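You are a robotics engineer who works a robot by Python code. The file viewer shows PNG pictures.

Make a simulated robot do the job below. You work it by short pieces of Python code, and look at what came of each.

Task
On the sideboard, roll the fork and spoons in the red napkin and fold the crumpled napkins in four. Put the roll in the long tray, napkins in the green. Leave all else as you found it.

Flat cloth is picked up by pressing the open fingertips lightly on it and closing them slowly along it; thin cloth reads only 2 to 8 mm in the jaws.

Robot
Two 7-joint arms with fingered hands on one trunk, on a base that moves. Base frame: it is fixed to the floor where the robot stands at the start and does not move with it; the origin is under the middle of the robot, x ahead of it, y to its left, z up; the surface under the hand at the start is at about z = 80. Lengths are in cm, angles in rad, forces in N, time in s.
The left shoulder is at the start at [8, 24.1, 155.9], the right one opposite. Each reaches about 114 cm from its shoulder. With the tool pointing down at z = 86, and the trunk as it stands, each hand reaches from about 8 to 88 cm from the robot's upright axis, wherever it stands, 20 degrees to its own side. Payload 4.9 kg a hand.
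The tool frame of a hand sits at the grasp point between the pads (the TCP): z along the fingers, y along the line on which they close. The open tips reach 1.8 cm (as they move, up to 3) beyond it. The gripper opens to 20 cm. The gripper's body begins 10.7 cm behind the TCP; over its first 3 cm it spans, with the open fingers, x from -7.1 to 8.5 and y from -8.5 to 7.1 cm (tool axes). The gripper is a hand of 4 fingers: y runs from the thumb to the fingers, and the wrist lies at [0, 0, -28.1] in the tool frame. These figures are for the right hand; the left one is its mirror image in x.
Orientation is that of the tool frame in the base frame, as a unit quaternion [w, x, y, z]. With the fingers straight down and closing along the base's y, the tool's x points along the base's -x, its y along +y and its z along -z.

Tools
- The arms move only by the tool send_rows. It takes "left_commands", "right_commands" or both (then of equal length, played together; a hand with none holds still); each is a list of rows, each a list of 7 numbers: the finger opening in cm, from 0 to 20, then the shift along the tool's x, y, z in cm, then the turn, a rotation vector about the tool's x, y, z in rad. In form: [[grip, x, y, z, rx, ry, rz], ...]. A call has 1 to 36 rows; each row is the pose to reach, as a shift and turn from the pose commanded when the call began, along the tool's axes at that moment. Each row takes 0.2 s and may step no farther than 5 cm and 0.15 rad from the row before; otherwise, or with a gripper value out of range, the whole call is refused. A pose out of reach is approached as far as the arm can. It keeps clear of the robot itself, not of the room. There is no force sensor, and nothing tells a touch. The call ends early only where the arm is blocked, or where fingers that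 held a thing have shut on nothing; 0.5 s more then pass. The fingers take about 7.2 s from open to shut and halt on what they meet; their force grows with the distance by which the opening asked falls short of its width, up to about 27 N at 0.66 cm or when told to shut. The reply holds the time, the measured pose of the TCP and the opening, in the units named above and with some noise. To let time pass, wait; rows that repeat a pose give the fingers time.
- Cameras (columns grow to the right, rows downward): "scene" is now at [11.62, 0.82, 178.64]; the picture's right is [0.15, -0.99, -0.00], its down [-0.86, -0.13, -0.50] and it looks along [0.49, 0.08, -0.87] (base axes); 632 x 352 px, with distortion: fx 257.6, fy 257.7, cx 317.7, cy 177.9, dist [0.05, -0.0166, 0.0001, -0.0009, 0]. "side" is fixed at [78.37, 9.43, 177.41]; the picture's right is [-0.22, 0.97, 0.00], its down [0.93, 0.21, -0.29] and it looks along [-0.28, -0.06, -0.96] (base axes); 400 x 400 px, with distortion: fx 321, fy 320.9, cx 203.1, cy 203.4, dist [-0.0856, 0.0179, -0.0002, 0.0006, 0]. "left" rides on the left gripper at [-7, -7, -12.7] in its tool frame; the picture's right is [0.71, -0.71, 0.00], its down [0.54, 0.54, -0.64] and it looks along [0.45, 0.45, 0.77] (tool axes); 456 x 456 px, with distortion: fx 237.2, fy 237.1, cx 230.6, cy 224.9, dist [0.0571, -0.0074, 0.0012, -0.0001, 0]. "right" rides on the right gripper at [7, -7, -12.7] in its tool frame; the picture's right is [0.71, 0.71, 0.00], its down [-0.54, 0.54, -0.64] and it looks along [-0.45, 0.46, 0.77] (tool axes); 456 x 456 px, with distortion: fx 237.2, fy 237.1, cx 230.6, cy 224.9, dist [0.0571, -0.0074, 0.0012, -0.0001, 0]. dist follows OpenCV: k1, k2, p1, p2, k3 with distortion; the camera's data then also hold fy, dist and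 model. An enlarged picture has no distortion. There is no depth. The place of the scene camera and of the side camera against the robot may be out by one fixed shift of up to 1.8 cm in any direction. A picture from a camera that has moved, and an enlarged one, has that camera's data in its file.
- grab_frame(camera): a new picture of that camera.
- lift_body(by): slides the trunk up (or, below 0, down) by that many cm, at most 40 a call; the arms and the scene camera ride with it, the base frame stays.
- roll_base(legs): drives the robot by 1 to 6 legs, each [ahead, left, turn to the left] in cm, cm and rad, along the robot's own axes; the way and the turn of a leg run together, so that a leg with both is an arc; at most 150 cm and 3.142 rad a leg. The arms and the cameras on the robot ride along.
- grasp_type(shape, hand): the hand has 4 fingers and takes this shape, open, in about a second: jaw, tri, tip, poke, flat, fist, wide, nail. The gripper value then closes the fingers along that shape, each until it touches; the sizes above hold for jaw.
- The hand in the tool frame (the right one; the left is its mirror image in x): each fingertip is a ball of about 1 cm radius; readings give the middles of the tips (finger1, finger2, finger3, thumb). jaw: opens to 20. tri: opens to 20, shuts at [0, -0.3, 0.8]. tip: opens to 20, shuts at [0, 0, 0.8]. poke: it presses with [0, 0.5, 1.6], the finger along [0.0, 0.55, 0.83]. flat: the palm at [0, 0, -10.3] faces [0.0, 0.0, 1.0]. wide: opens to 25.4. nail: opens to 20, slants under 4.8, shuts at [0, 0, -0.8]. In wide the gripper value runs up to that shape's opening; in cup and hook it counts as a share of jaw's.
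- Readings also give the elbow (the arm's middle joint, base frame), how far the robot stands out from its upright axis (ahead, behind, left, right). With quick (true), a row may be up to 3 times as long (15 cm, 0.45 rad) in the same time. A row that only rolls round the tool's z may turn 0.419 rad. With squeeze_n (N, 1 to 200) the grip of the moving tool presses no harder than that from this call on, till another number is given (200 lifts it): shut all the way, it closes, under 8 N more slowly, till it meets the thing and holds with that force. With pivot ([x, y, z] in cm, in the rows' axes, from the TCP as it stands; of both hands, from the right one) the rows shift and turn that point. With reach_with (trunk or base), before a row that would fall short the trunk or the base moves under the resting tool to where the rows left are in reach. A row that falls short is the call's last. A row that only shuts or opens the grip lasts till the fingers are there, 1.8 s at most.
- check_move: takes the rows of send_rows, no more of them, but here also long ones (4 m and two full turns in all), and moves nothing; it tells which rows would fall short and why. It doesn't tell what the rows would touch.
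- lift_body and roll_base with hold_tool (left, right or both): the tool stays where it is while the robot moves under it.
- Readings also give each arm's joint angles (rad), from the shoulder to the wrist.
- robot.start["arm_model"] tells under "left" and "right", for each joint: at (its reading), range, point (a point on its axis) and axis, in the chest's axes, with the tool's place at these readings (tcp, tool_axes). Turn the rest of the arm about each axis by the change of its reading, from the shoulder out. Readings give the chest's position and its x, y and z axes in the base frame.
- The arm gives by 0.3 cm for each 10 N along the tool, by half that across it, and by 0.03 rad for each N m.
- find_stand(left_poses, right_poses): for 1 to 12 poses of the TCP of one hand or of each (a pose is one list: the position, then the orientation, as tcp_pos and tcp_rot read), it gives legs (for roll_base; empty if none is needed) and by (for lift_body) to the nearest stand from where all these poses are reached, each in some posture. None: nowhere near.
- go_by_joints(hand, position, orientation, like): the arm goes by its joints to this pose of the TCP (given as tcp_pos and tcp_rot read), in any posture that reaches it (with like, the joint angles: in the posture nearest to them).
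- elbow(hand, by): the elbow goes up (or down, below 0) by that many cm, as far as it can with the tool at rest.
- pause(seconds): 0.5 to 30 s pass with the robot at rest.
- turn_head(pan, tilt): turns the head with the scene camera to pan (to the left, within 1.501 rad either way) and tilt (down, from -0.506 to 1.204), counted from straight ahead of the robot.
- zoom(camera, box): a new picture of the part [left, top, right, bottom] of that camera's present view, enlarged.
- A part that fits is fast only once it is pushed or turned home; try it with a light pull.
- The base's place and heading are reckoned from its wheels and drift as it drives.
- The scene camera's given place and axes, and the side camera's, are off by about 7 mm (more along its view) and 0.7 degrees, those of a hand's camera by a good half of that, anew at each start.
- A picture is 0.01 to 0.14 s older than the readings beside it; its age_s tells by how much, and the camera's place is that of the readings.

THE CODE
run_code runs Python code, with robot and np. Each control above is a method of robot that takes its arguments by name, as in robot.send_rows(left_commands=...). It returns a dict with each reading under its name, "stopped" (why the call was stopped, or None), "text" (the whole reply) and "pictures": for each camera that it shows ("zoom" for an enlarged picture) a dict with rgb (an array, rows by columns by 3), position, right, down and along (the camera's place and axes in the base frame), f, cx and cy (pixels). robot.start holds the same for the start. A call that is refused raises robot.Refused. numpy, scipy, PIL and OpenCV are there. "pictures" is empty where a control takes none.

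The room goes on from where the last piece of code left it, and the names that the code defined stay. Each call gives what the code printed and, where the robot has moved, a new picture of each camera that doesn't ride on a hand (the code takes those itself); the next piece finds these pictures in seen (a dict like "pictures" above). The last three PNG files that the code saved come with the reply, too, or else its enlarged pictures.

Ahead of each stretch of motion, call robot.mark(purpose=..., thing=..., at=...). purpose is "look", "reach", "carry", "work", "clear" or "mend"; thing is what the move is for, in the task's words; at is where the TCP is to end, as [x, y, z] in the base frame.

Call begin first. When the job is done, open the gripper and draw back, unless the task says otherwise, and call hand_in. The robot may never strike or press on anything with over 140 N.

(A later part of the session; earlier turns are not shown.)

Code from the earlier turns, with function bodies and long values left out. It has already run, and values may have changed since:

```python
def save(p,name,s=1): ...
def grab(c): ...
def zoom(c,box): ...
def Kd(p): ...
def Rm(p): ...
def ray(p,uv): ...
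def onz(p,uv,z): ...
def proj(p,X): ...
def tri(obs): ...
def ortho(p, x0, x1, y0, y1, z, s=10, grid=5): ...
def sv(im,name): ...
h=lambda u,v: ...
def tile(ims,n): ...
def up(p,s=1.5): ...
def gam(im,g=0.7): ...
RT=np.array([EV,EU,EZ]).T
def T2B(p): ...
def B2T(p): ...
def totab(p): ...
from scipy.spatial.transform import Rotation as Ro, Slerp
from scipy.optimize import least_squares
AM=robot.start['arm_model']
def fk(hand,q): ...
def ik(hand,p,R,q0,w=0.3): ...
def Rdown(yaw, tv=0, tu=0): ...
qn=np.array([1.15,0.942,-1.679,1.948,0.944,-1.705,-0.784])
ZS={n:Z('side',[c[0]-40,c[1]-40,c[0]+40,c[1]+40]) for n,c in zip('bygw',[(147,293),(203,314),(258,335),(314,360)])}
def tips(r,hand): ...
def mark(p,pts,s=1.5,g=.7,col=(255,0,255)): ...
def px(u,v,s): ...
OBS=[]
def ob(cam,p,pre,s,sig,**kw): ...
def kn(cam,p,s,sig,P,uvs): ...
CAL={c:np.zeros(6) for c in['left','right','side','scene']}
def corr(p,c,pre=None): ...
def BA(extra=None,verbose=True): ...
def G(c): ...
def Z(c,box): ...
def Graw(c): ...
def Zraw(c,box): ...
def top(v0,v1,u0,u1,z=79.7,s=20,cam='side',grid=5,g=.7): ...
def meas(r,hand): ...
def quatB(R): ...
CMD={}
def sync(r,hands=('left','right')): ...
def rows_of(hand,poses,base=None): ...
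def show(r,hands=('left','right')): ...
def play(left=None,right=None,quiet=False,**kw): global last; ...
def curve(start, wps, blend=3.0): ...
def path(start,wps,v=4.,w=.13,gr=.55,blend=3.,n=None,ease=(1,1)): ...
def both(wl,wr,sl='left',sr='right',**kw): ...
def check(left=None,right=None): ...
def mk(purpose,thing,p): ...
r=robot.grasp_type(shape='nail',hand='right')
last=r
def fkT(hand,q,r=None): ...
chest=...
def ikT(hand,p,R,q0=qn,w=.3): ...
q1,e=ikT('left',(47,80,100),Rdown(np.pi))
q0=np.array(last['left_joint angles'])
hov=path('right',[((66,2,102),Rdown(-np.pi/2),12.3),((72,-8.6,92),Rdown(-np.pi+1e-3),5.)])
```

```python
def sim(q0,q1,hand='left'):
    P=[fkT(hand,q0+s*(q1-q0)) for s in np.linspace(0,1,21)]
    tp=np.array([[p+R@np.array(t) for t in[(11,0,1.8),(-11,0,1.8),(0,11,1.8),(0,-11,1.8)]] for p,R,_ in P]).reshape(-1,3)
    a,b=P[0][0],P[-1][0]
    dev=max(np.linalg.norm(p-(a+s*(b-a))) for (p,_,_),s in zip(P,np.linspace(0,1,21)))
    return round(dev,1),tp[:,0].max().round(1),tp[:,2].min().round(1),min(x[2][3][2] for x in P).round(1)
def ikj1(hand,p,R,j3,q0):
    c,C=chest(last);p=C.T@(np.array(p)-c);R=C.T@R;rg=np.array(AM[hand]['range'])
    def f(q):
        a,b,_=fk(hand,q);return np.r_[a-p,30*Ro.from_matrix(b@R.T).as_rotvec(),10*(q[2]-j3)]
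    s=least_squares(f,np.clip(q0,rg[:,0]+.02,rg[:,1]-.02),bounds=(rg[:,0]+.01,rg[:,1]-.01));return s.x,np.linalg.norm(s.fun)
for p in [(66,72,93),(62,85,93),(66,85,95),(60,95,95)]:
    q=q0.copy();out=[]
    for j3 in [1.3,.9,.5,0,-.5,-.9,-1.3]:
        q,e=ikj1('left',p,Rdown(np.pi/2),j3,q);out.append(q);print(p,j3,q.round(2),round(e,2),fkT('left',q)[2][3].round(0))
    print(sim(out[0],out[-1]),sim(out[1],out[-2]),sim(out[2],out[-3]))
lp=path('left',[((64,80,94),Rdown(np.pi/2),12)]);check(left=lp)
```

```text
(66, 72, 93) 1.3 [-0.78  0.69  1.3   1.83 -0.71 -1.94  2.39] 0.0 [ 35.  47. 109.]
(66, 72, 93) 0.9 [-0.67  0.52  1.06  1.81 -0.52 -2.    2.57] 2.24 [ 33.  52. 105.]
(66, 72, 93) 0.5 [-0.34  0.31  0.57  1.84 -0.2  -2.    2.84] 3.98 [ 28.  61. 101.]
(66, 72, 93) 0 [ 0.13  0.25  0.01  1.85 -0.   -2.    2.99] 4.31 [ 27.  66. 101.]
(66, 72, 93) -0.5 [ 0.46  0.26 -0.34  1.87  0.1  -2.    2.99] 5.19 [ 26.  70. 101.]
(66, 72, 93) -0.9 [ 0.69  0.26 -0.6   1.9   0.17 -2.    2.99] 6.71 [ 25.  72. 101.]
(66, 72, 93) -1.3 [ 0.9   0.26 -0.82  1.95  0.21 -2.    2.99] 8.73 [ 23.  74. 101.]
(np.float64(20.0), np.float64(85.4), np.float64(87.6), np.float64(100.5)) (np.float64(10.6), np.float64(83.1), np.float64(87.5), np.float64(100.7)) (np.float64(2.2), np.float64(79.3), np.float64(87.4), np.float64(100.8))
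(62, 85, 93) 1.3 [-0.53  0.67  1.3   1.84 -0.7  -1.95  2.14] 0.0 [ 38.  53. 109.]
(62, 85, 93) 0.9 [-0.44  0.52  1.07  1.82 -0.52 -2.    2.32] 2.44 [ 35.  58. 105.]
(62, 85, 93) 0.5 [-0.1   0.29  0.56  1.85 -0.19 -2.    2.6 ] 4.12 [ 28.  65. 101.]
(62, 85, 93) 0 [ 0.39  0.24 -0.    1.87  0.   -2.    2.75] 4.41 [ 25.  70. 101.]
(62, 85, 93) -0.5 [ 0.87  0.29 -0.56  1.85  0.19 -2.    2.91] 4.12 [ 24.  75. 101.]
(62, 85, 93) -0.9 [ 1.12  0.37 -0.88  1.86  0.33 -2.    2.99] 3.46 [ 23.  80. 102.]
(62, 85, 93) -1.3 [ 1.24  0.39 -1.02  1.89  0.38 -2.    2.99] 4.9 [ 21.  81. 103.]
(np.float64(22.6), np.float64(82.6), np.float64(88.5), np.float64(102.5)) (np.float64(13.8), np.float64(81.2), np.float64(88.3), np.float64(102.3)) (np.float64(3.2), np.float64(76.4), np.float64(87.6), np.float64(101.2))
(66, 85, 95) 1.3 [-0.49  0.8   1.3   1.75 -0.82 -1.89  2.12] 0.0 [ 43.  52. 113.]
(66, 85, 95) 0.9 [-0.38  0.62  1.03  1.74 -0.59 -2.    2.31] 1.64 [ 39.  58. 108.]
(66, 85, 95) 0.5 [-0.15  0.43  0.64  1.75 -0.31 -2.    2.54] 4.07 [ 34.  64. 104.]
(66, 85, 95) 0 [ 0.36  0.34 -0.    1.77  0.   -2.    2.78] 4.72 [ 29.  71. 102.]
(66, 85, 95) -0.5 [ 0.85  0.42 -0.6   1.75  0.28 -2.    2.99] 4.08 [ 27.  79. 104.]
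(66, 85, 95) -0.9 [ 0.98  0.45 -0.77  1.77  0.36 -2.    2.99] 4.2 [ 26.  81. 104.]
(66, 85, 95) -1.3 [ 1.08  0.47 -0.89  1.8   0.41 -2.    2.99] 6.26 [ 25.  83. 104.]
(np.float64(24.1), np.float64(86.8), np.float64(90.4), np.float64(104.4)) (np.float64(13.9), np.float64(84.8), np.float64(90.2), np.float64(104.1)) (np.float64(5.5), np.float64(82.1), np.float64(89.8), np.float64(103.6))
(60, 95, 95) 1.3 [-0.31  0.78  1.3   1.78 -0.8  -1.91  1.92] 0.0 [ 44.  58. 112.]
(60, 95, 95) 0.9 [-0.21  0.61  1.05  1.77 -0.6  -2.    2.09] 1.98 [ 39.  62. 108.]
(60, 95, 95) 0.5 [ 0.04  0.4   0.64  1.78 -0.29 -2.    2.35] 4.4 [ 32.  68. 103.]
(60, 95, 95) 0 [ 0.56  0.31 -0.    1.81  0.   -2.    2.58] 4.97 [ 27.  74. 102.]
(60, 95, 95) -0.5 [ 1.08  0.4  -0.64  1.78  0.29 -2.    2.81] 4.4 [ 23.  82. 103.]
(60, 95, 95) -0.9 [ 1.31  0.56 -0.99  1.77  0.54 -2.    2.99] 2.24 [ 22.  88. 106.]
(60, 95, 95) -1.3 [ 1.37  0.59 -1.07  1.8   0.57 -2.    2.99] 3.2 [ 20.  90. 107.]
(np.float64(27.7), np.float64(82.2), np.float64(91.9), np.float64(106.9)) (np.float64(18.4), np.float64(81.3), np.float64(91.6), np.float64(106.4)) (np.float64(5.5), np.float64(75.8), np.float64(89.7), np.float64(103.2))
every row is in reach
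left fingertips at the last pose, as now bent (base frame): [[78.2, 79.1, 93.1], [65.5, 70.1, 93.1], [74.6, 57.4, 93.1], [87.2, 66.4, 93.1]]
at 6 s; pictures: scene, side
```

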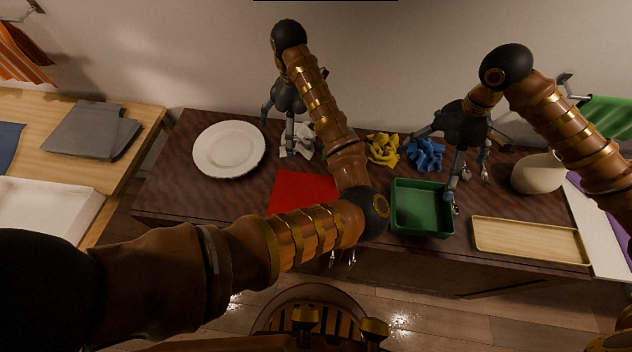

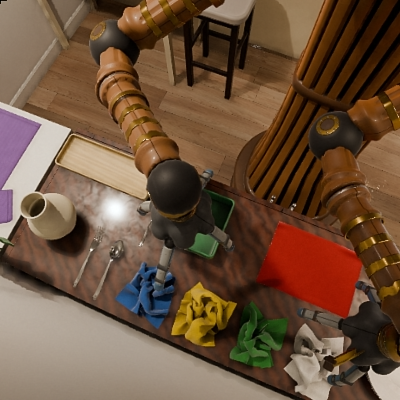

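```python
for p,lean in [((55,80,100),-.6),((58,80,102),-.9),((52,80,97),0),((58,80,96),-.3)]:
  for j3 in (1.3,.8,.3):
    qa,e=ikj1('left',p,Rdown(-np.pi+1e-3,tv=lean),j3,np.array([-.5,.7,j3,1.8,-.7,-1.5,-1.5]))
    for p2,l2,j32 in [((50,80,96),0,-1.6),(p,lean,-.8)]:
        qb,e2=ikj1('left',p2,Rdown(np.pi,tv=l2),j32,qn)
        print(p,lean,j3,qa.round(2),round(e,1),'->',qb.round(2),round(e2,1),[float(x) for x in sim(qa,qb)])
```

```text
(55, 80, 100) -0.6 1.3 [-1.06 -0.61  1.24  2.44  0.53 -1.52 -1.33] 0.8 -> [ 1.63  0.73 -1.64  2.22  0.83 -2.   -1.12] 0.4 [32.2, 76.3, 87.8, 98.1]
(55, 80, 100) -0.6 1.3 [-1.06 -0.61  1.24  2.44  0.53 -1.52 -1.33] 0.8 -> [ 1.39 -0.18 -0.8   2.44  0.21 -1.81 -2.1 ] 0.0 [15.9, 65.3, 84.0, 98.5]
(55, 80, 100) -0.6 0.8 [-0.36 -0.18  0.8   2.44  0.35 -1.73 -1.8 ] 0.0 -> [ 1.63  0.73 -1.64  2.22  0.83 -2.   -1.12] 0.4 [26.5, 77.8, 92.3, 98.2]
(55, 80, 100) -0.6 0.8 [-0.36 -0.18  0.8   2.44  0.35 -1.73 -1.8 ] 0.0 -> [ 1.39 -0.18 -0.8   2.44  0.21 -1.81 -2.1 ] 0.0 [3.7, 65.1, 90.1, 98.3]
(55, 80, 100) -0.6 0.3 [ 0.19 -0.13  0.3   2.44  0.31 -1.76 -1.9 ] 0.0 -> [ 1.63  0.73 -1.64  2.22  0.83 -2.   -1.12] 0.4 [21.9, 76.5, 92.3, 98.1]
(55, 80, 100) -0.6 0.3 [ 0.19 -0.13  0.3   2.44  0.31 -1.76 -1.9 ] 0.0 -> [ 1.39 -0.18 -0.8   2.44  0.21 -1.81 -2.1 ] 0.0 [1.8, 65.1, 91.2, 98.2]
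(58, 80, 102) -0.9 1.3 [-1.   -0.78  1.09  2.44  0.43 -1.07 -1.2 ] 2.4 -> [ 1.63  0.73 -1.64  2.22  0.83 -2.   -1.12] 0.4 [34.2, 77.5, 85.8, 98.1]
(58, 80, 102) -0.9 1.3 [-1.   -0.78  1.09  2.44  0.43 -1.07 -1.2 ] 2.4 -> [ 1.56 -0.39 -0.8   2.44  0.38 -1.54 -2.35] 0.0 [21.1, 67.0, 80.7, 100.6]
(58, 80, 102) -0.9 0.8 [-0.43 -0.39  0.8   2.44  0.46 -1.25 -1.71] 0.0 -> [ 1.63  0.73 -1.64  2.22  0.83 -2.   -1.12] 0.4 [29.7, 78.9, 91.9, 98.1]
(58, 80, 102) -0.9 0.8 [-0.43 -0.39  0.8   2.44  0.46 -1.25 -1.71] 0.0 -> [ 1.56 -0.39 -0.8   2.44  0.38 -1.54 -2.35] 0.0 [9.0, 66.2, 86.5, 100.1]
(58, 80, 102) -0.9 0.3 [ 0.21 -0.26  0.3   2.44  0.45 -1.36 -1.94] 0.0 -> [ 1.63  0.73 -1.64  2.22  0.83 -2.   -1.12] 0.4 [24.4, 77.9, 92.3, 98.1]
(58, 80, 102) -0.9 0.3 [ 0.21 -0.26  0.3   2.44  0.45 -1.36 -1.94] 0.0 -> [ 1.56 -0.39 -0.8   2.44  0.38 -1.54 -2.35] 0.0 [4.4, 66.2, 89.4, 98.8]
(52, 80, 97) 0 1.3 [-0.81  0.75  1.56  2.17 -0.87 -2.   -2.77] 2.7 -> [ 1.63  0.73 -1.64  2.22  0.83 -2.   -1.12] 0.4 [46.9, 83.8, 94.2, 109.6]
(52, 80, 97) 0 1.3 [-0.81  0.75  1.56  2.17 -0.87 -2.   -2.77] 2.7 -> [ 1.52  0.73 -1.5   2.14  0.88 -2.   -1.15] 7.4 [44.6, 85.3, 95.1, 110.0]
(52, 80, 97) 0 0.8 [-0.79  0.73  1.5   2.14 -0.88 -2.   -2.73] 7.4 -> [ 1.63  0.73 -1.64  2.22  0.83 -2.   -1.12] 0.4 [45.6, 84.2, 94.2, 109.6]
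(52, 80, 97) 0 0.8 [-0.79  0.73  1.5   2.14 -0.88 -2.   -2.73] 7.4 -> [ 1.52  0.73 -1.5   2.14  0.88 -2.   -1.15] 7.4 [43.2, 85.7, 95.1, 110.0]
(52, 80, 97) 0 0.3 [ 0.06 -0.05  0.3   2.26  0.02 -2.   -1.92] 8.1 -> [ 1.63  0.73 -1.64  2.22  0.83 -2.   -1.12] 0.4 [21.8, 77.2, 88.3, 98.2]
(52, 80, 97) 0 0.3 [ 0.06 -0.05  0.3   2.26  0.02 -2.   -1.92] 8.1 -> [ 1.52  0.73 -1.5   2.14  0.88 -2.   -1.15] 7.4 [20.3, 78.0, 88.3, 98.2]
(58, 80, 96) -0.3 1.3 [-0.81  0.21  1.3   2.22 -0.06 -2.   -2.11] 0.4 -> [ 1.63  0.73 -1.64  2.22  0.83 -2.   -1.12] 0.4 [30.7, 82.9, 90.7, 99.5]
(58, 80, 96) -0.3 1.3 [-0.81  0.21  1.3   2.22 -0.06 -2.   -2.11] 0.4 -> [ 1.15  0.1  -0.8   2.22  0.19 -2.   -1.81] 0.0 [5.8, 72.1, 90.7, 98.8]
(58, 80, 96) -0.3 0.8 [-0.38  0.09  0.8   2.22  0.06 -2.   -1.96] 0.4 -> [ 1.63  0.73 -1.64  2.22  0.83 -2.   -1.12] 0.4 [24.9, 80.5, 90.7, 98.7]
(58, 80, 96) -0.3 0.8 [-0.38  0.09  0.8   2.22  0.06 -2.   -1.96] 0.4 -> [ 1.15  0.1  -0.8   2.22  0.19 -2.   -1.81] 0.0 [2.0, 70.3, 90.7, 98.7]
(58, 80, 96) -0.3 0.3 [ 0.1   0.07  0.3   2.22  0.11 -2.   -1.91] 0.3 -> [ 1.63  0.73 -1.64  2.22  0.83 -2.   -1.12] 0.4 [20.0, 78.4, 90.8, 98.7]
(58, 80, 96) -0.3 0.3 [ 0.1   0.07  0.3   2.22  0.11 -2.   -1.91] 0.3 -> [ 1.15  0.1  -0.8   2.22  0.19 -2.   -1.81] 0.0 [1.0, 69.7, 90.8, 98.7]
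at 6 s; pictures: none, as the robot has not moved
```

```python
hov=path('right',[((66,2,102),Rdown(-np.pi/2),12.3),((73,-8.6,91),Rdown(-np.pi+.05),4.6)],blend=8)
lp=path('left',[((58,80,99),Rdown(-np.pi+.15,tv=-.38),6)],n=len(hov))
print(len(hov),len(lp));check(left=lp,right=hov)
mk('reach','spoon',(74.3,-8.7,80.5))
r=play(left=lp,right=hov);print(r['right_fingertips'],r['left_fingertips'])
Rh=Graw('right');save(Rh,'r.png',2);sv(gam(up(zoom('scene',[400,60,580,220]),1.5)),'a.png');sv(gam(up(zoom('side',[10,160,170,320]),2)),'b.png')
```

```text
30 30
every row is in reach
left fingertips at the last pose, as now bent (base frame): [[60.5, 69.3, 94.1], [70.5, 58.2, 98.8], [81.0, 69.2, 102.2], [71.1, 80.2, 97.5]]
right fingertips at the last pose, as now bent (base frame): [[84.6, -22.3, 92.2], [69.2, -31.4, 90.3], [56.2, -18.9, 92.1], [71.7, -9.7, 90.3]]
left t 13.6 pos [57.88 80.09 98.88] err [-0.12  0.09 -0.12] rerr [-0.004 -0.002  0.002] grip 6.08 q [-0.888, 0.361, 1.491, 2.304, -0.138, -2.014, -2.15] elb [ 25.  55. 101.]
right t 13.6 pos [72.93 -8.43 91.09] err [-0.07  0.17  0.09] rerr [-0.004 -0.     0.003] grip 4.76 q [1.115, 0.958, -1.37, 1.463, 0.93, -1.669, 1.77] elb [ 32. -15. 118.]
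[[14.4, 0.0, -1.13], [-0.04, 3.35, -0.86], [-14.63, 0.01, -1.31], [-0.01, -3.29, -0.75]] [[-3.94, 0.0, 0.83], [0.03, 3.81, 0.78], [3.99, -0.01, 0.77], [0.03, -3.97, 0.8]]
at 14 s; pictures: scene, side, r.png, a.png, b.png
```

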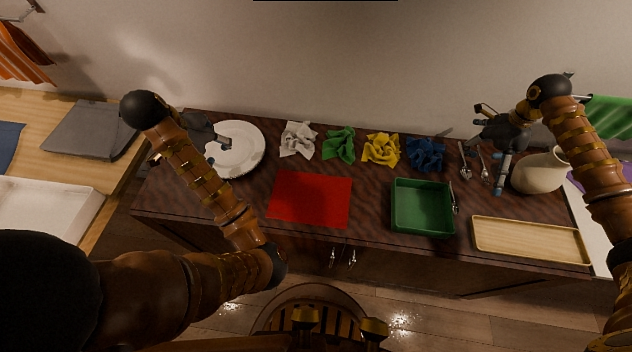

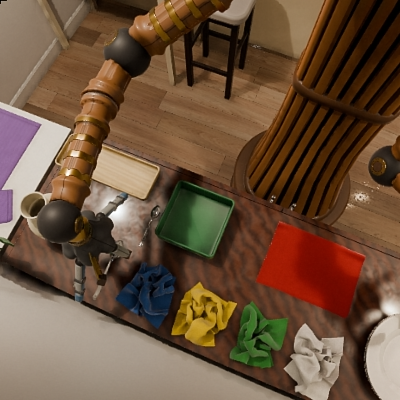

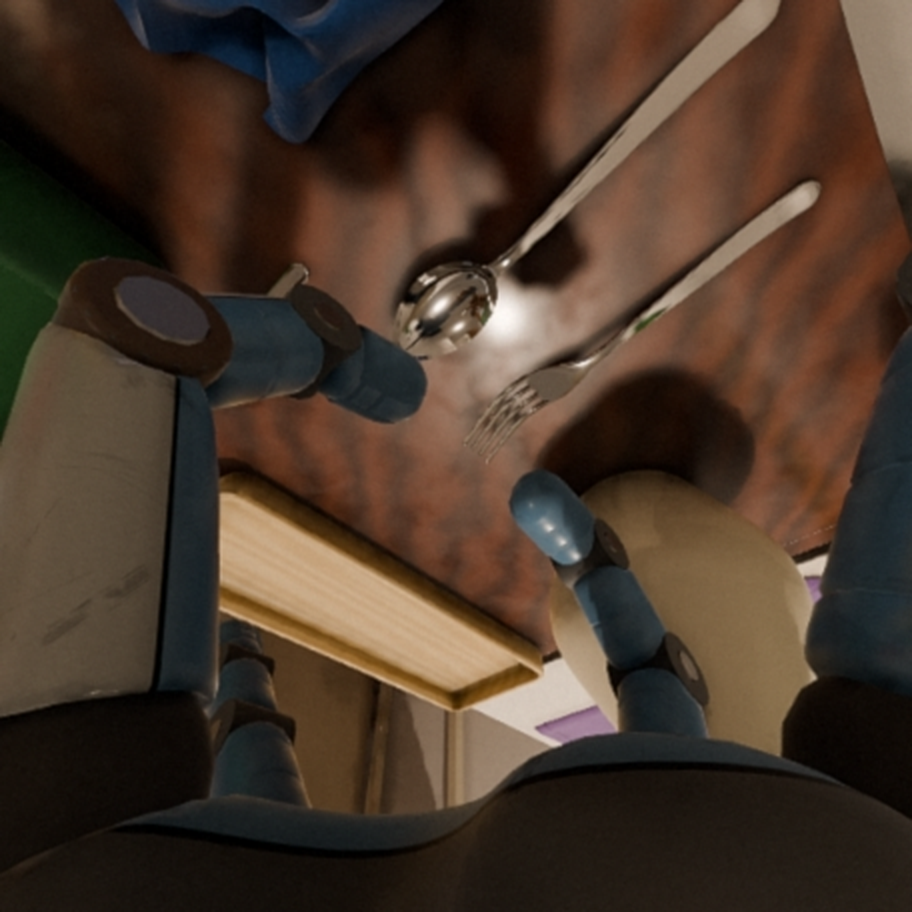

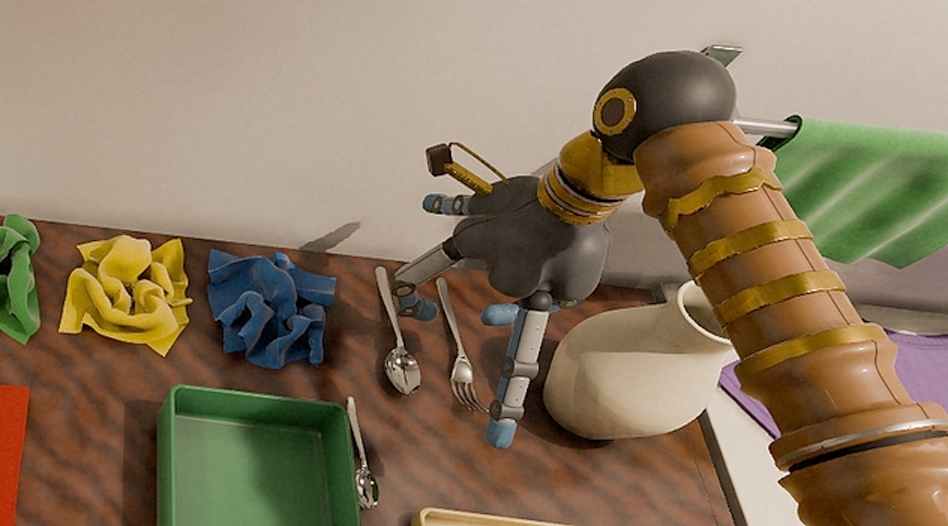

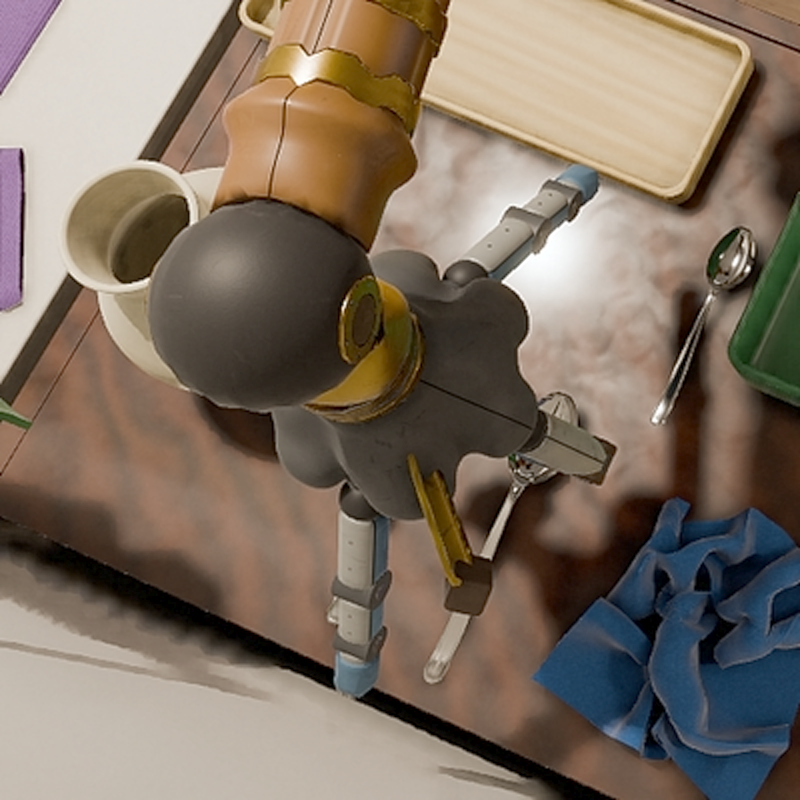

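```python
def ontool(p,uv,pose,axis,val):
    o,v=ray(p,uv);P,R=pose[:2];o=R.T@(o-P);v=R.T@v
    return o+v*(val-o[axis])/v[axis]
pr=corr(Rh,CAL['right']);ps=meas(last,'right')
for n,uv in dict(tPIP=(158,310),tDIP=(333,325),fPIP=(685,662),fDIP=(610,545)).items(): print(n,ontool(pr,px(*uv,2),ps,0,1.2).round(2))
for n,uv in dict(ttip=(392,390),ftip=(538,498),tend=(422,405),fend=(525,474)).items(): print(n,ontool(pr,px(*uv,2),ps,0,0).round(2))
print(proj(pr,tips(last,'right'))*2)
zf=corr(ZS['f'],CAL['side'])
print('spoon neck',tri([(pr,px(503,263,2)),(zf,px(352,258,1.5))]))
print('spoon tip',tri([(pr,px(412,354,2)),(zf,px(408,131,1.5))]))
print('fork neck',tri([(pr,px(596,358,2)),(zf,px(208,213,1.5))]))
print('fork end',tri([(pr,px(818,184,2)),(zf,px(99,444,1.5))]))
print('fork tine',tri([(pr,px(465,445,2)),(zf,px(304,55,1.5))]),tri([(pr,px(487,462,2)),(zf,px(266,41,1.5))]))
print('tsp end',tri([(pr,px(302,266,2)),(corr(ZS['t'],CAL['side']),px(129,487,1.5))]))
sv(gam(up(zoom('right',[180,0,420,240]),2)),'a.png')
sv(top(38,72,-12,26,s=25),'b.png')
```

```text
tPIP [ 1.2  -8.25 -5.36]
tDIP [ 1.2  -5.87 -2.26]
fPIP [ 1.2  7.8 -5.2]
fDIP [ 1.2   5.12 -2.3 ]
ttip [ 0.   -3.37 -0.89]
ftip [-0.    3.2  -0.66]
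tend [ 0.   -2.27 -0.51]
fend [0.   2.62 0.14]
[[1118.26105175  -20.86105705]
 [ 540.09735708  504.45186894]
 [ 238.09180637  637.94494023]
 [ 394.11920848  388.72750114]]
spoon neck (array([75.13, -8.72, 78.73]), [0.18, 0.18])
spoon tip (array([68.72, -8.58, 80.34]), [0.12, 0.12])
fork neck (array([ 75.85, -16.07,  79.29]), [0.04, 0.04])
fork end (array([ 87.44, -15.54,  78.98]), [0.22, 0.22])
fork tine (array([ 67.41, -14.38,  81.8 ]), [0.13, 0.13]) (array([ 67.47, -16.4 ,  81.68]), [0.17, 0.17])
tsp end (array([68.47, -1.85, 81.04]), [0.15, 0.15])
at 14 s; pictures: a.png, b.png
```

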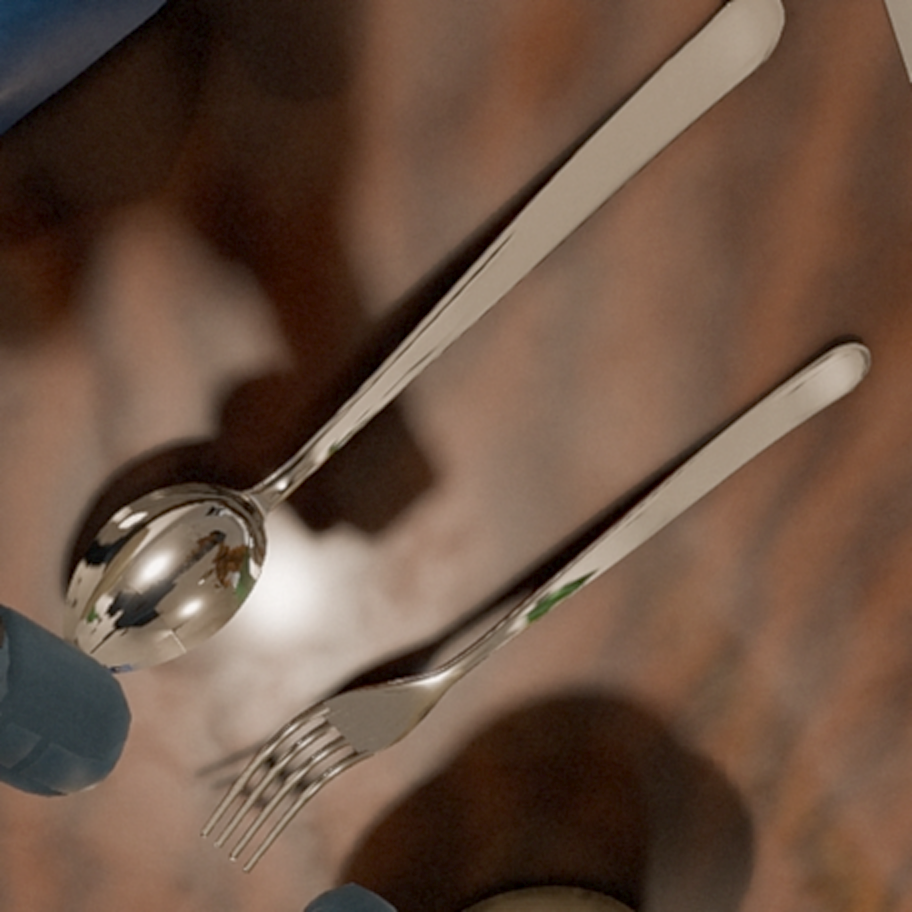

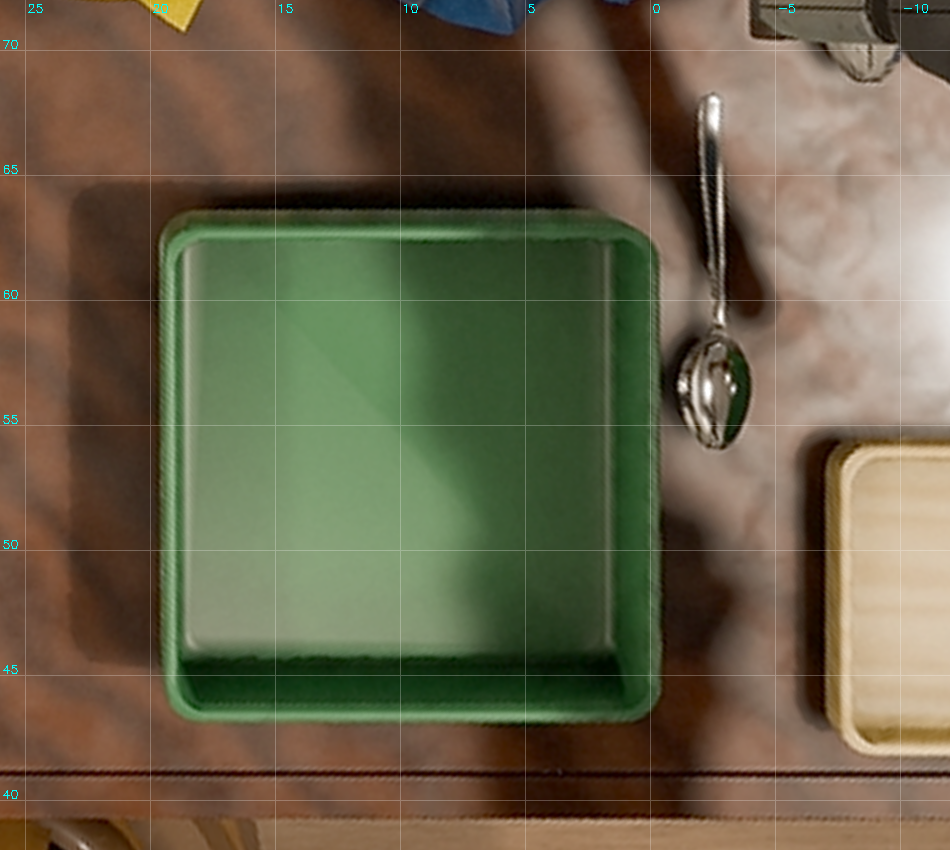

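```python
for z in (80.5,81,81.5): print(z,onz(pr,px(510,255,2),z).round(2),onz(zf,px(348,268,1.5),z).round(2),'fork',onz(pr,px(598,356,2),z).round(2),onz(zf,px(207,216,1.5),z).round(2))
r=play(right=path('right',[((75.4,-8.3,82.8),Rdown(-np.pi+.32),3.2)],v=2.5));print(r['right_fingertips'])
Rh2=Graw('right');pr2=corr(Rh2,CAL['right'])
sv(mark(pr2,[CMD['right'][0]*[1,1,0]+[0,0,z] for z in(80,81,82)],2),'a.png');sv(gam(up(zoom('side',[50,220,150,320]),2)),'b.png')
```

```text
80.5 [75.91 -7.92 80.5 ] [75.6 -8.3 80.5] fork [ 76.13 -15.25  80.5 ] [ 76.01 -15.59  80.5 ]
81 [75.98 -7.76 81.  ] [75.59 -8.14 81.  ] fork [ 76.2  -14.94  81.  ] [ 76.01 -15.39  81.  ]
81.5 [76.05 -7.61 81.5 ] [75.59 -7.98 81.5 ] fork [ 76.26 -14.62  81.5 ] [ 76.   -15.19  81.5 ]
right t 15.3 pos [75.32 -8.15 82.89] err [-0.08  0.15  0.09] rerr [ 0.001 -0.004 -0.003] grip 3.28 q [1.028, 0.948, -1.44, 1.246, 0.939, -1.48, 1.457] elb [ 34. -13. 117.]
[[14.51, -0.01, -1.3], [-0.03, 2.68, -0.74], [-14.4, -0.04, -1.25], [-0.08, -2.64, -0.74]]
at 16 s; pictures: scene, side, a.png, b.png
```

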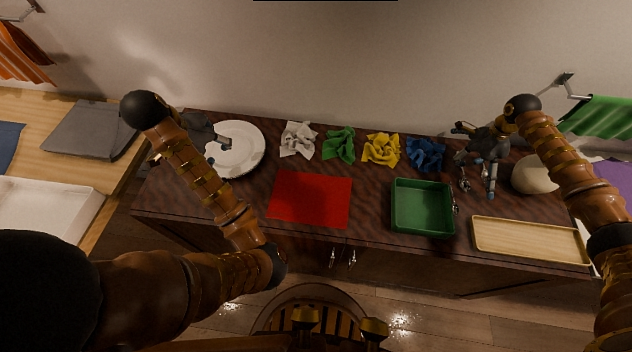

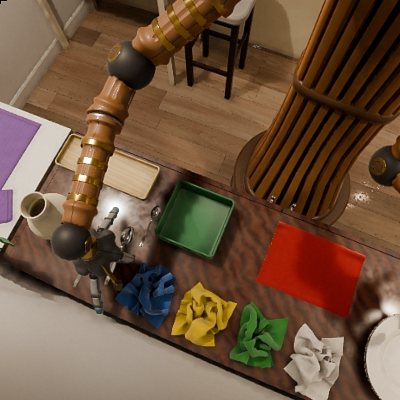

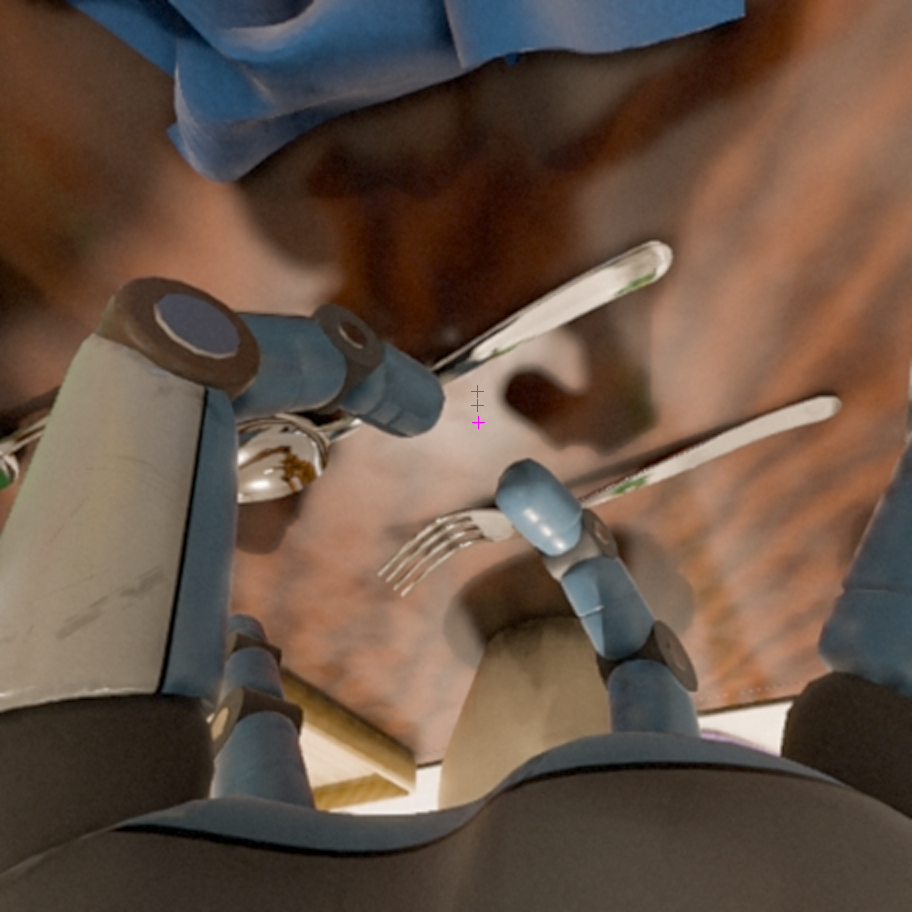

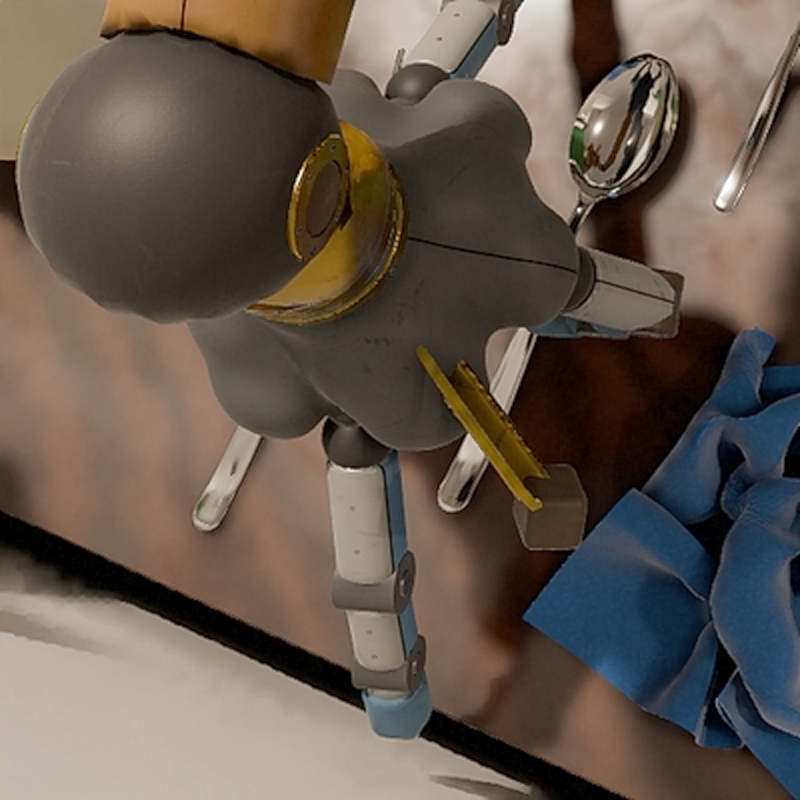

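```python
zb=Z('side',[50,220,150,320])
for z in (80.3,81): print(z,'end',onz(zb,px(450,510,2),z).round(2),onz(pr2,px(668,250,2),z).round(2),'neck',onz(zb,px(583,203,2),z).round(2),onz(pr2,px(330,433,2),z).round(2),'tip',onz(zb,px(652,55,2),z).round(2))
print('end',tri([(zb,px(450,510,2)),(pr2,px(668,250,2))]),'neck',tri([(zb,px(583,203,2)),(pr2,px(328,434,2))]))
print('fork end',tri([(pr2,px(840,403,2)),(zf,px(99,444,1.5))]),tri([(pr2,px(840,403,2)),(pr,px(818,184,2))]))
print('fork tine',tri([(pr2,px(379,574,2)),(pr,px(465,445,2)),(zf,px(304,55,1.5))]),tri([(pr2,px(402,595,2)),(pr,px(487,462,2)),(zf,px(266,41,1.5))]))
print('bFR',tri([(pr2,px(744,15,2)),(corr(ZS['b'],CAL['side']),px(65,342,1.5))]))
sv(top(50,92,-30,25,s=20),'a.png')
sv(gam(up(zoom('scene',[420,110,540,220]),1.5)),'b.png')
```

```text
80.3 end [82.74 -6.76 80.3 ] [82.77 -6.26 80.3 ] neck [70.17 -7.44 80.3 ] [69.38 -7.27 80.3 ] tip [63.7 -7.6 80.3]
81 end [82.68 -6.54 81.  ] [82.61 -5.94 81.  ] neck [70.2  -7.22 81.  ] [69.84 -6.9  81.  ] tip [63.78 -7.38 81.  ]
end (array([82.98, -7.09, 78.8 ]), [0.18, 0.18]) neck (array([70.16, -6.83, 81.58]), [0.22, 0.22])
fork end (array([ 87.3 , -15.3 ,  79.86]), [0.14, 0.14]) (array([ 86.97, -14.33,  80.71]), [0.01, 0.01])
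fork tine (array([ 67.4 , -14.33,  81.86]), [0.07, 0.1, 0.16]) (array([ 67.47, -16.3 ,  81.83]), [0.09, 0.15, 0.2])
bFR (array([85.05, -1.97, 80.97]), [0.22, 0.22])
at 16 s; pictures: a.png, b.png
```

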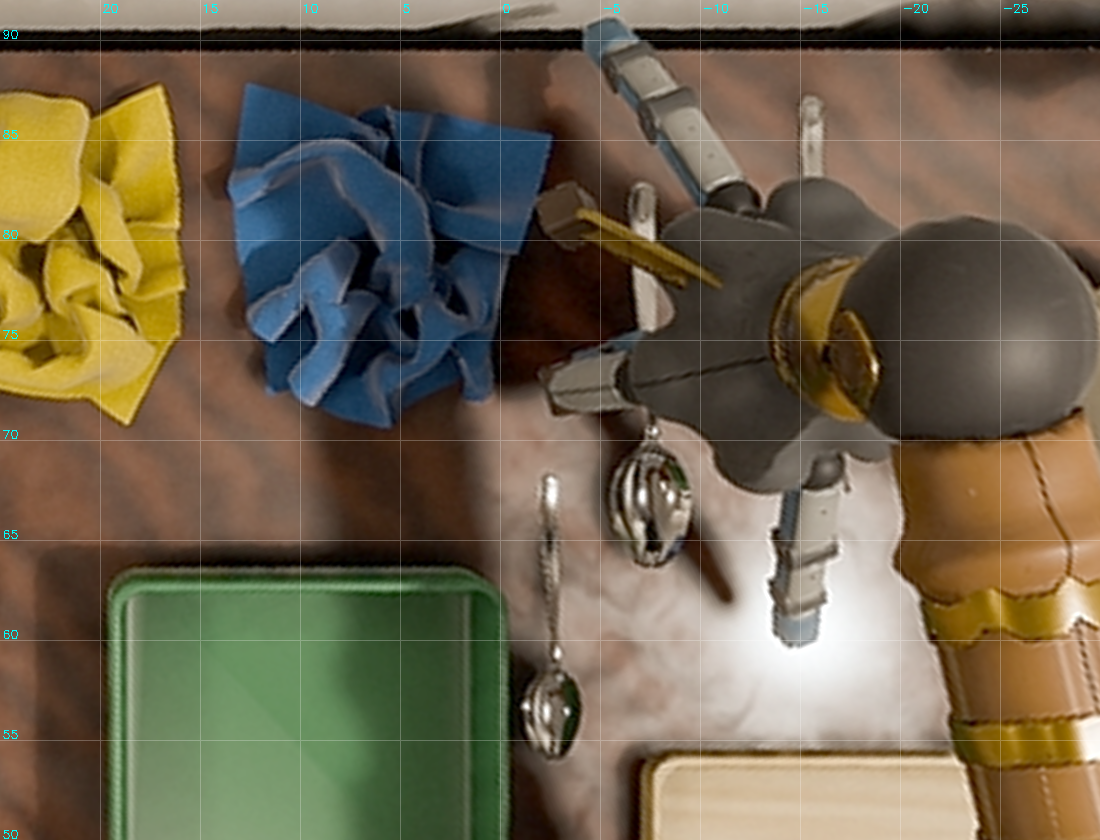

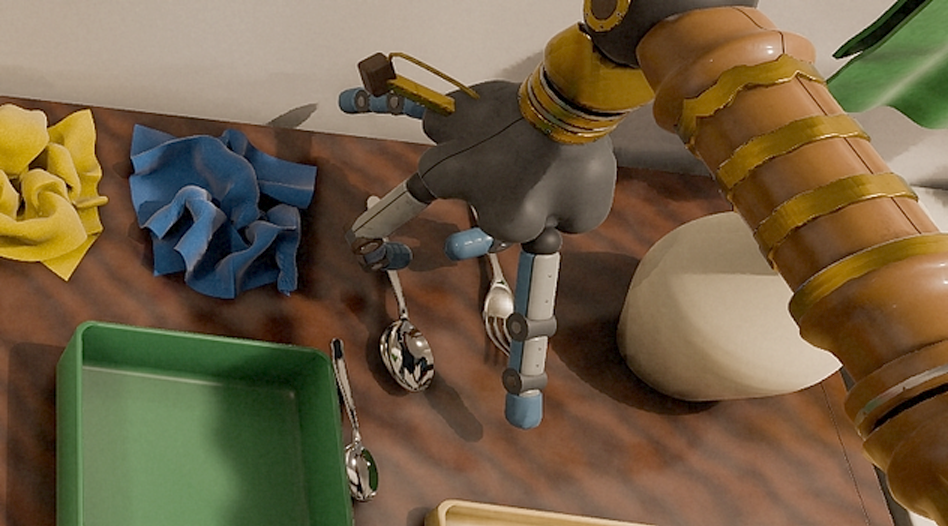

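```python
Rs=Rdown(-np.pi+.04)
mk('reach','spoon',(71.7,-6.9,80.2))
r=play(right=path('right',[((71.7,-6.9,82.8),Rs,2.4),((71.7,-6.9,80.25),Rs,2.4)],v=[2.5,1.0],blend=1));print(r['right_fingertips'])
Rh3=Graw('right');pr3=corr(Rh3,CAL['right'])
sv(mark(pr3,[CMD['right'][0]*[1,1,0]+[0,0,z] for z in(80,81)],2),'a.png');sv(gam(up(zoom('scene',[430,130,510,200]),1.5)),'b.png')
```

```text
right t 17.5 pos [71.63 -6.83 80.35] err [-0.07  0.07  0.1 ] rerr [-0.002 -0.004  0.001] grip 2.42 q [1.114, 0.855, -1.456, 1.353, 0.843, -1.508, 1.747] elb [ 30. -12. 114.]
[[14.54, -0.05, -1.21], [-0.03, 2.09, -0.8], [-14.56, -0.07, -1.36], [-0.01, -2.25, -0.81]]
at 17 s; pictures: scene, side, a.png, b.png
```

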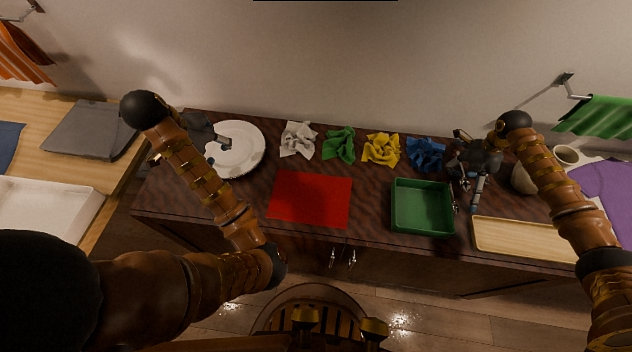

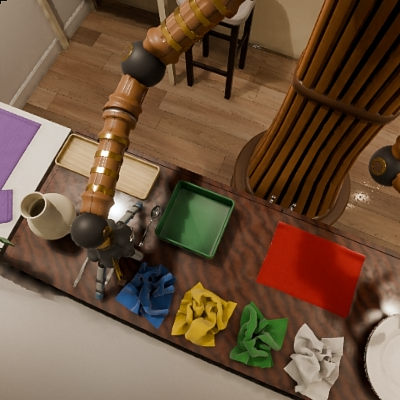

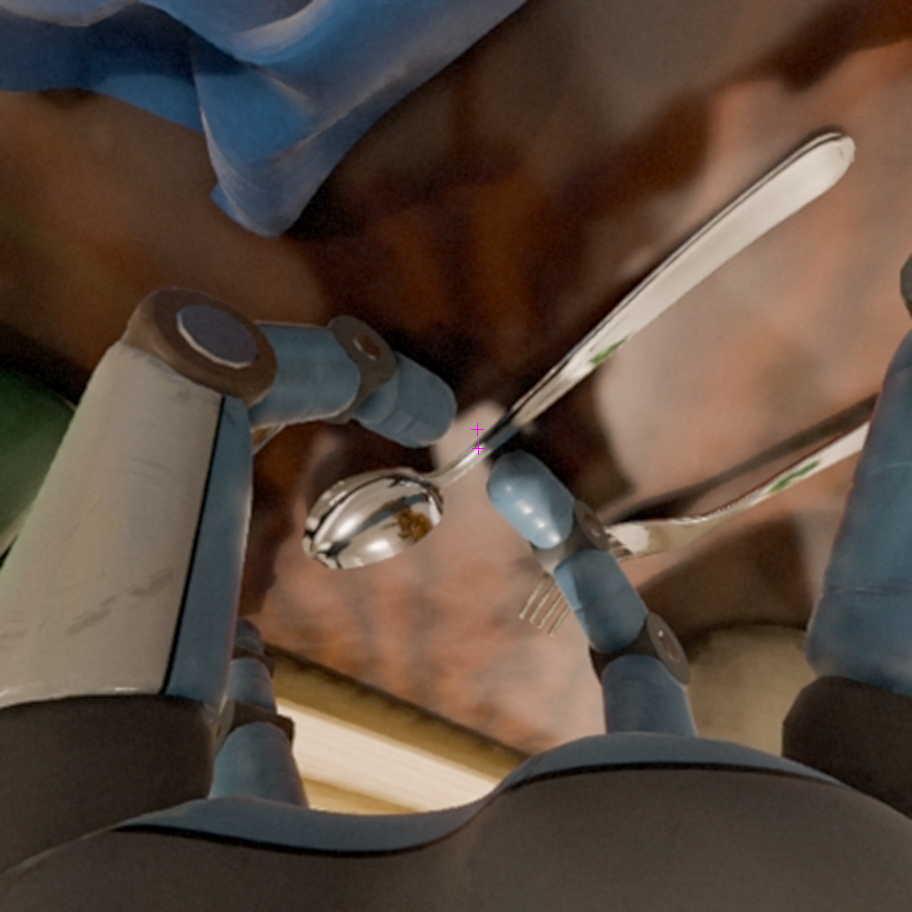

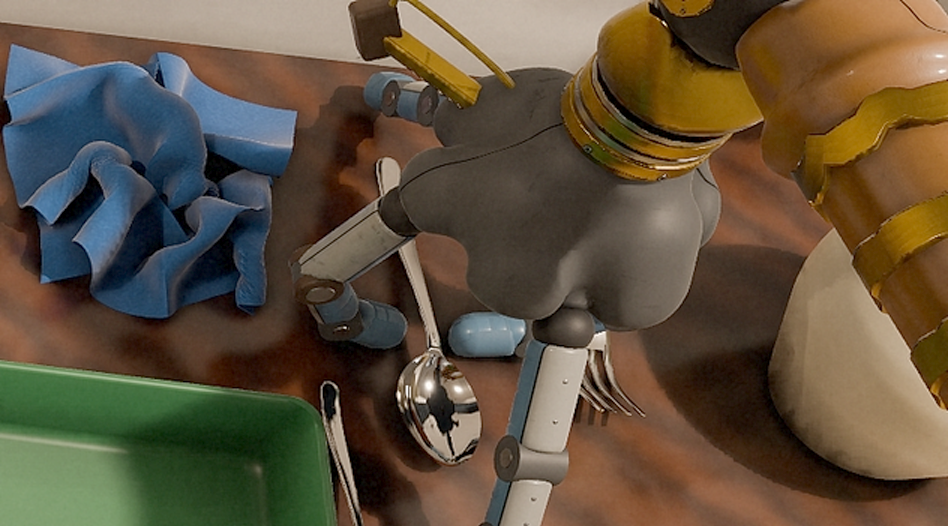

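```python
def hold(hand,g,n=1): return [(CMD[hand][0].copy(),CMD[hand][1],g)]*n
r=play(right=[(np.array([71.7,-6.9,80.02]),Rs,2.4)]);print(r['right_fingertips'])
r=play(right=hold('right',0,1),squeeze_n=8);print(r['right_fingertips'])
sv(gam(up(grab('right'),1.5)),'a.png')
```

```text
right t 18.0 pos [71.62 -6.83 80.16] err [-0.08  0.07  0.14] rerr [-0.002 -0.004  0.001] grip 2.42 q [1.112, 0.852, -1.456, 1.349, 0.841, -1.504, 1.745] elb [ 30. -12. 114.]
[[14.54, -0.05, -1.21], [-0.03, 2.09, -0.8], [-14.56, -0.07, -1.36], [-0.01, -2.25, -0.81]]
right t 19.9 pos [71.61 -6.82 80.3 ] err [-0.09  0.08  0.28] rerr [-0.004 -0.004  0.001] grip 0.0 q [1.112, 0.853, -1.456, 1.351, 0.841, -1.504, 1.747] elb [ 30. -12. 114.]
[[13.65, 0.02, -0.39], [-0.03, 0.56, -1.05], [-13.72, -0.02, -0.6], [-0.03, -0.87, -0.93]]
at 20 s; pictures: scene, side, a.png
```

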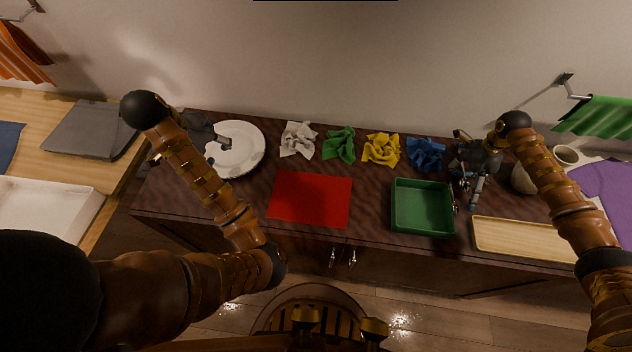

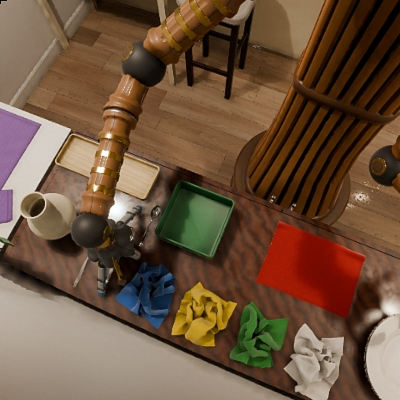

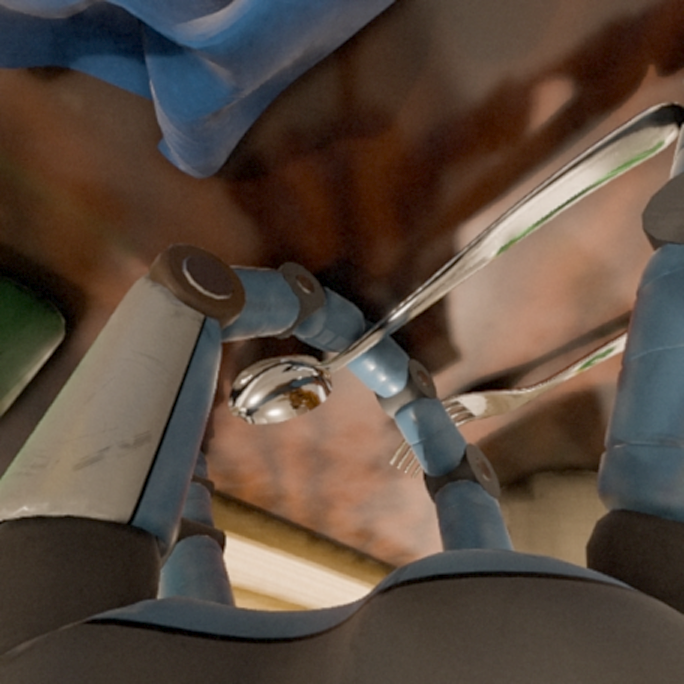

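```python
za=Z('right',[140,170,320,320]);zs=Z('scene',[435,140,505,200]);zb=Z('side',[70,215,150,295])
sv(gam(up(za,2)),'a.png');sv(gam(up(zs,1.8)),'b.png');sv(gam(up(zb,2)),'c.png')
r=robot.pause(seconds=.5) if False else None
print(last['text'])
```

```text
time_s: 19.9
left_tcp_pos: [70.45, 69.28, 98.88]
left_tcp_rot: [0.032, 0.982, -0.007, 0.187]
left_grip_width: 6.08
left_shape: jaw
left_fingertips: [[-3.94, 0.0, 0.83], [0.03, 3.81, 0.78], [3.99, -0.01, 0.77], [0.03, -3.97, 0.8]]
left_joint angles: [-0.89, 0.36, 1.492, 2.304, -0.138, -2.014, -2.15]
left_elbow: [33.7, 49.6, 101.1]
right_tcp_pos: [69.44, -18.77, 80.3]
right_tcp_rot: [0.002, 0.998, -0.064, 0.002]
right_grip_width: 0.0
right_shape: nail
right_fingertips: [[13.65, 0.02, -0.39], [-0.03, 0.56, -1.05], [-13.72, -0.02, -0.6], [-0.03, -0.87, -0.93]]
right_joint angles: [1.112, 0.853, -1.456, 1.351, 0.841, -1.504, 1.747]
right_elbow: [27.9, -17.4, 113.8]
right joints allow a turn about the tool's z of: [1.571, -4.887]
trunk travel left (down, up): [-44.6, 39.4]
robot x, y, heading: [10.49, 38.91, -0.167]
stands out: [83.0, 30.0, 49.0, 62.0]
chest position: [10.78, 38.9, 142.85]
chest axes: [[0.9858, -0.1676, -0.0032], [0.1676, 0.9859, 0.001], [0.003, -0.0015, 1.0]]
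head pan, tilt: [0.148, 1.045]
at 20 s; pictures: a.png, b.png, c.png
```

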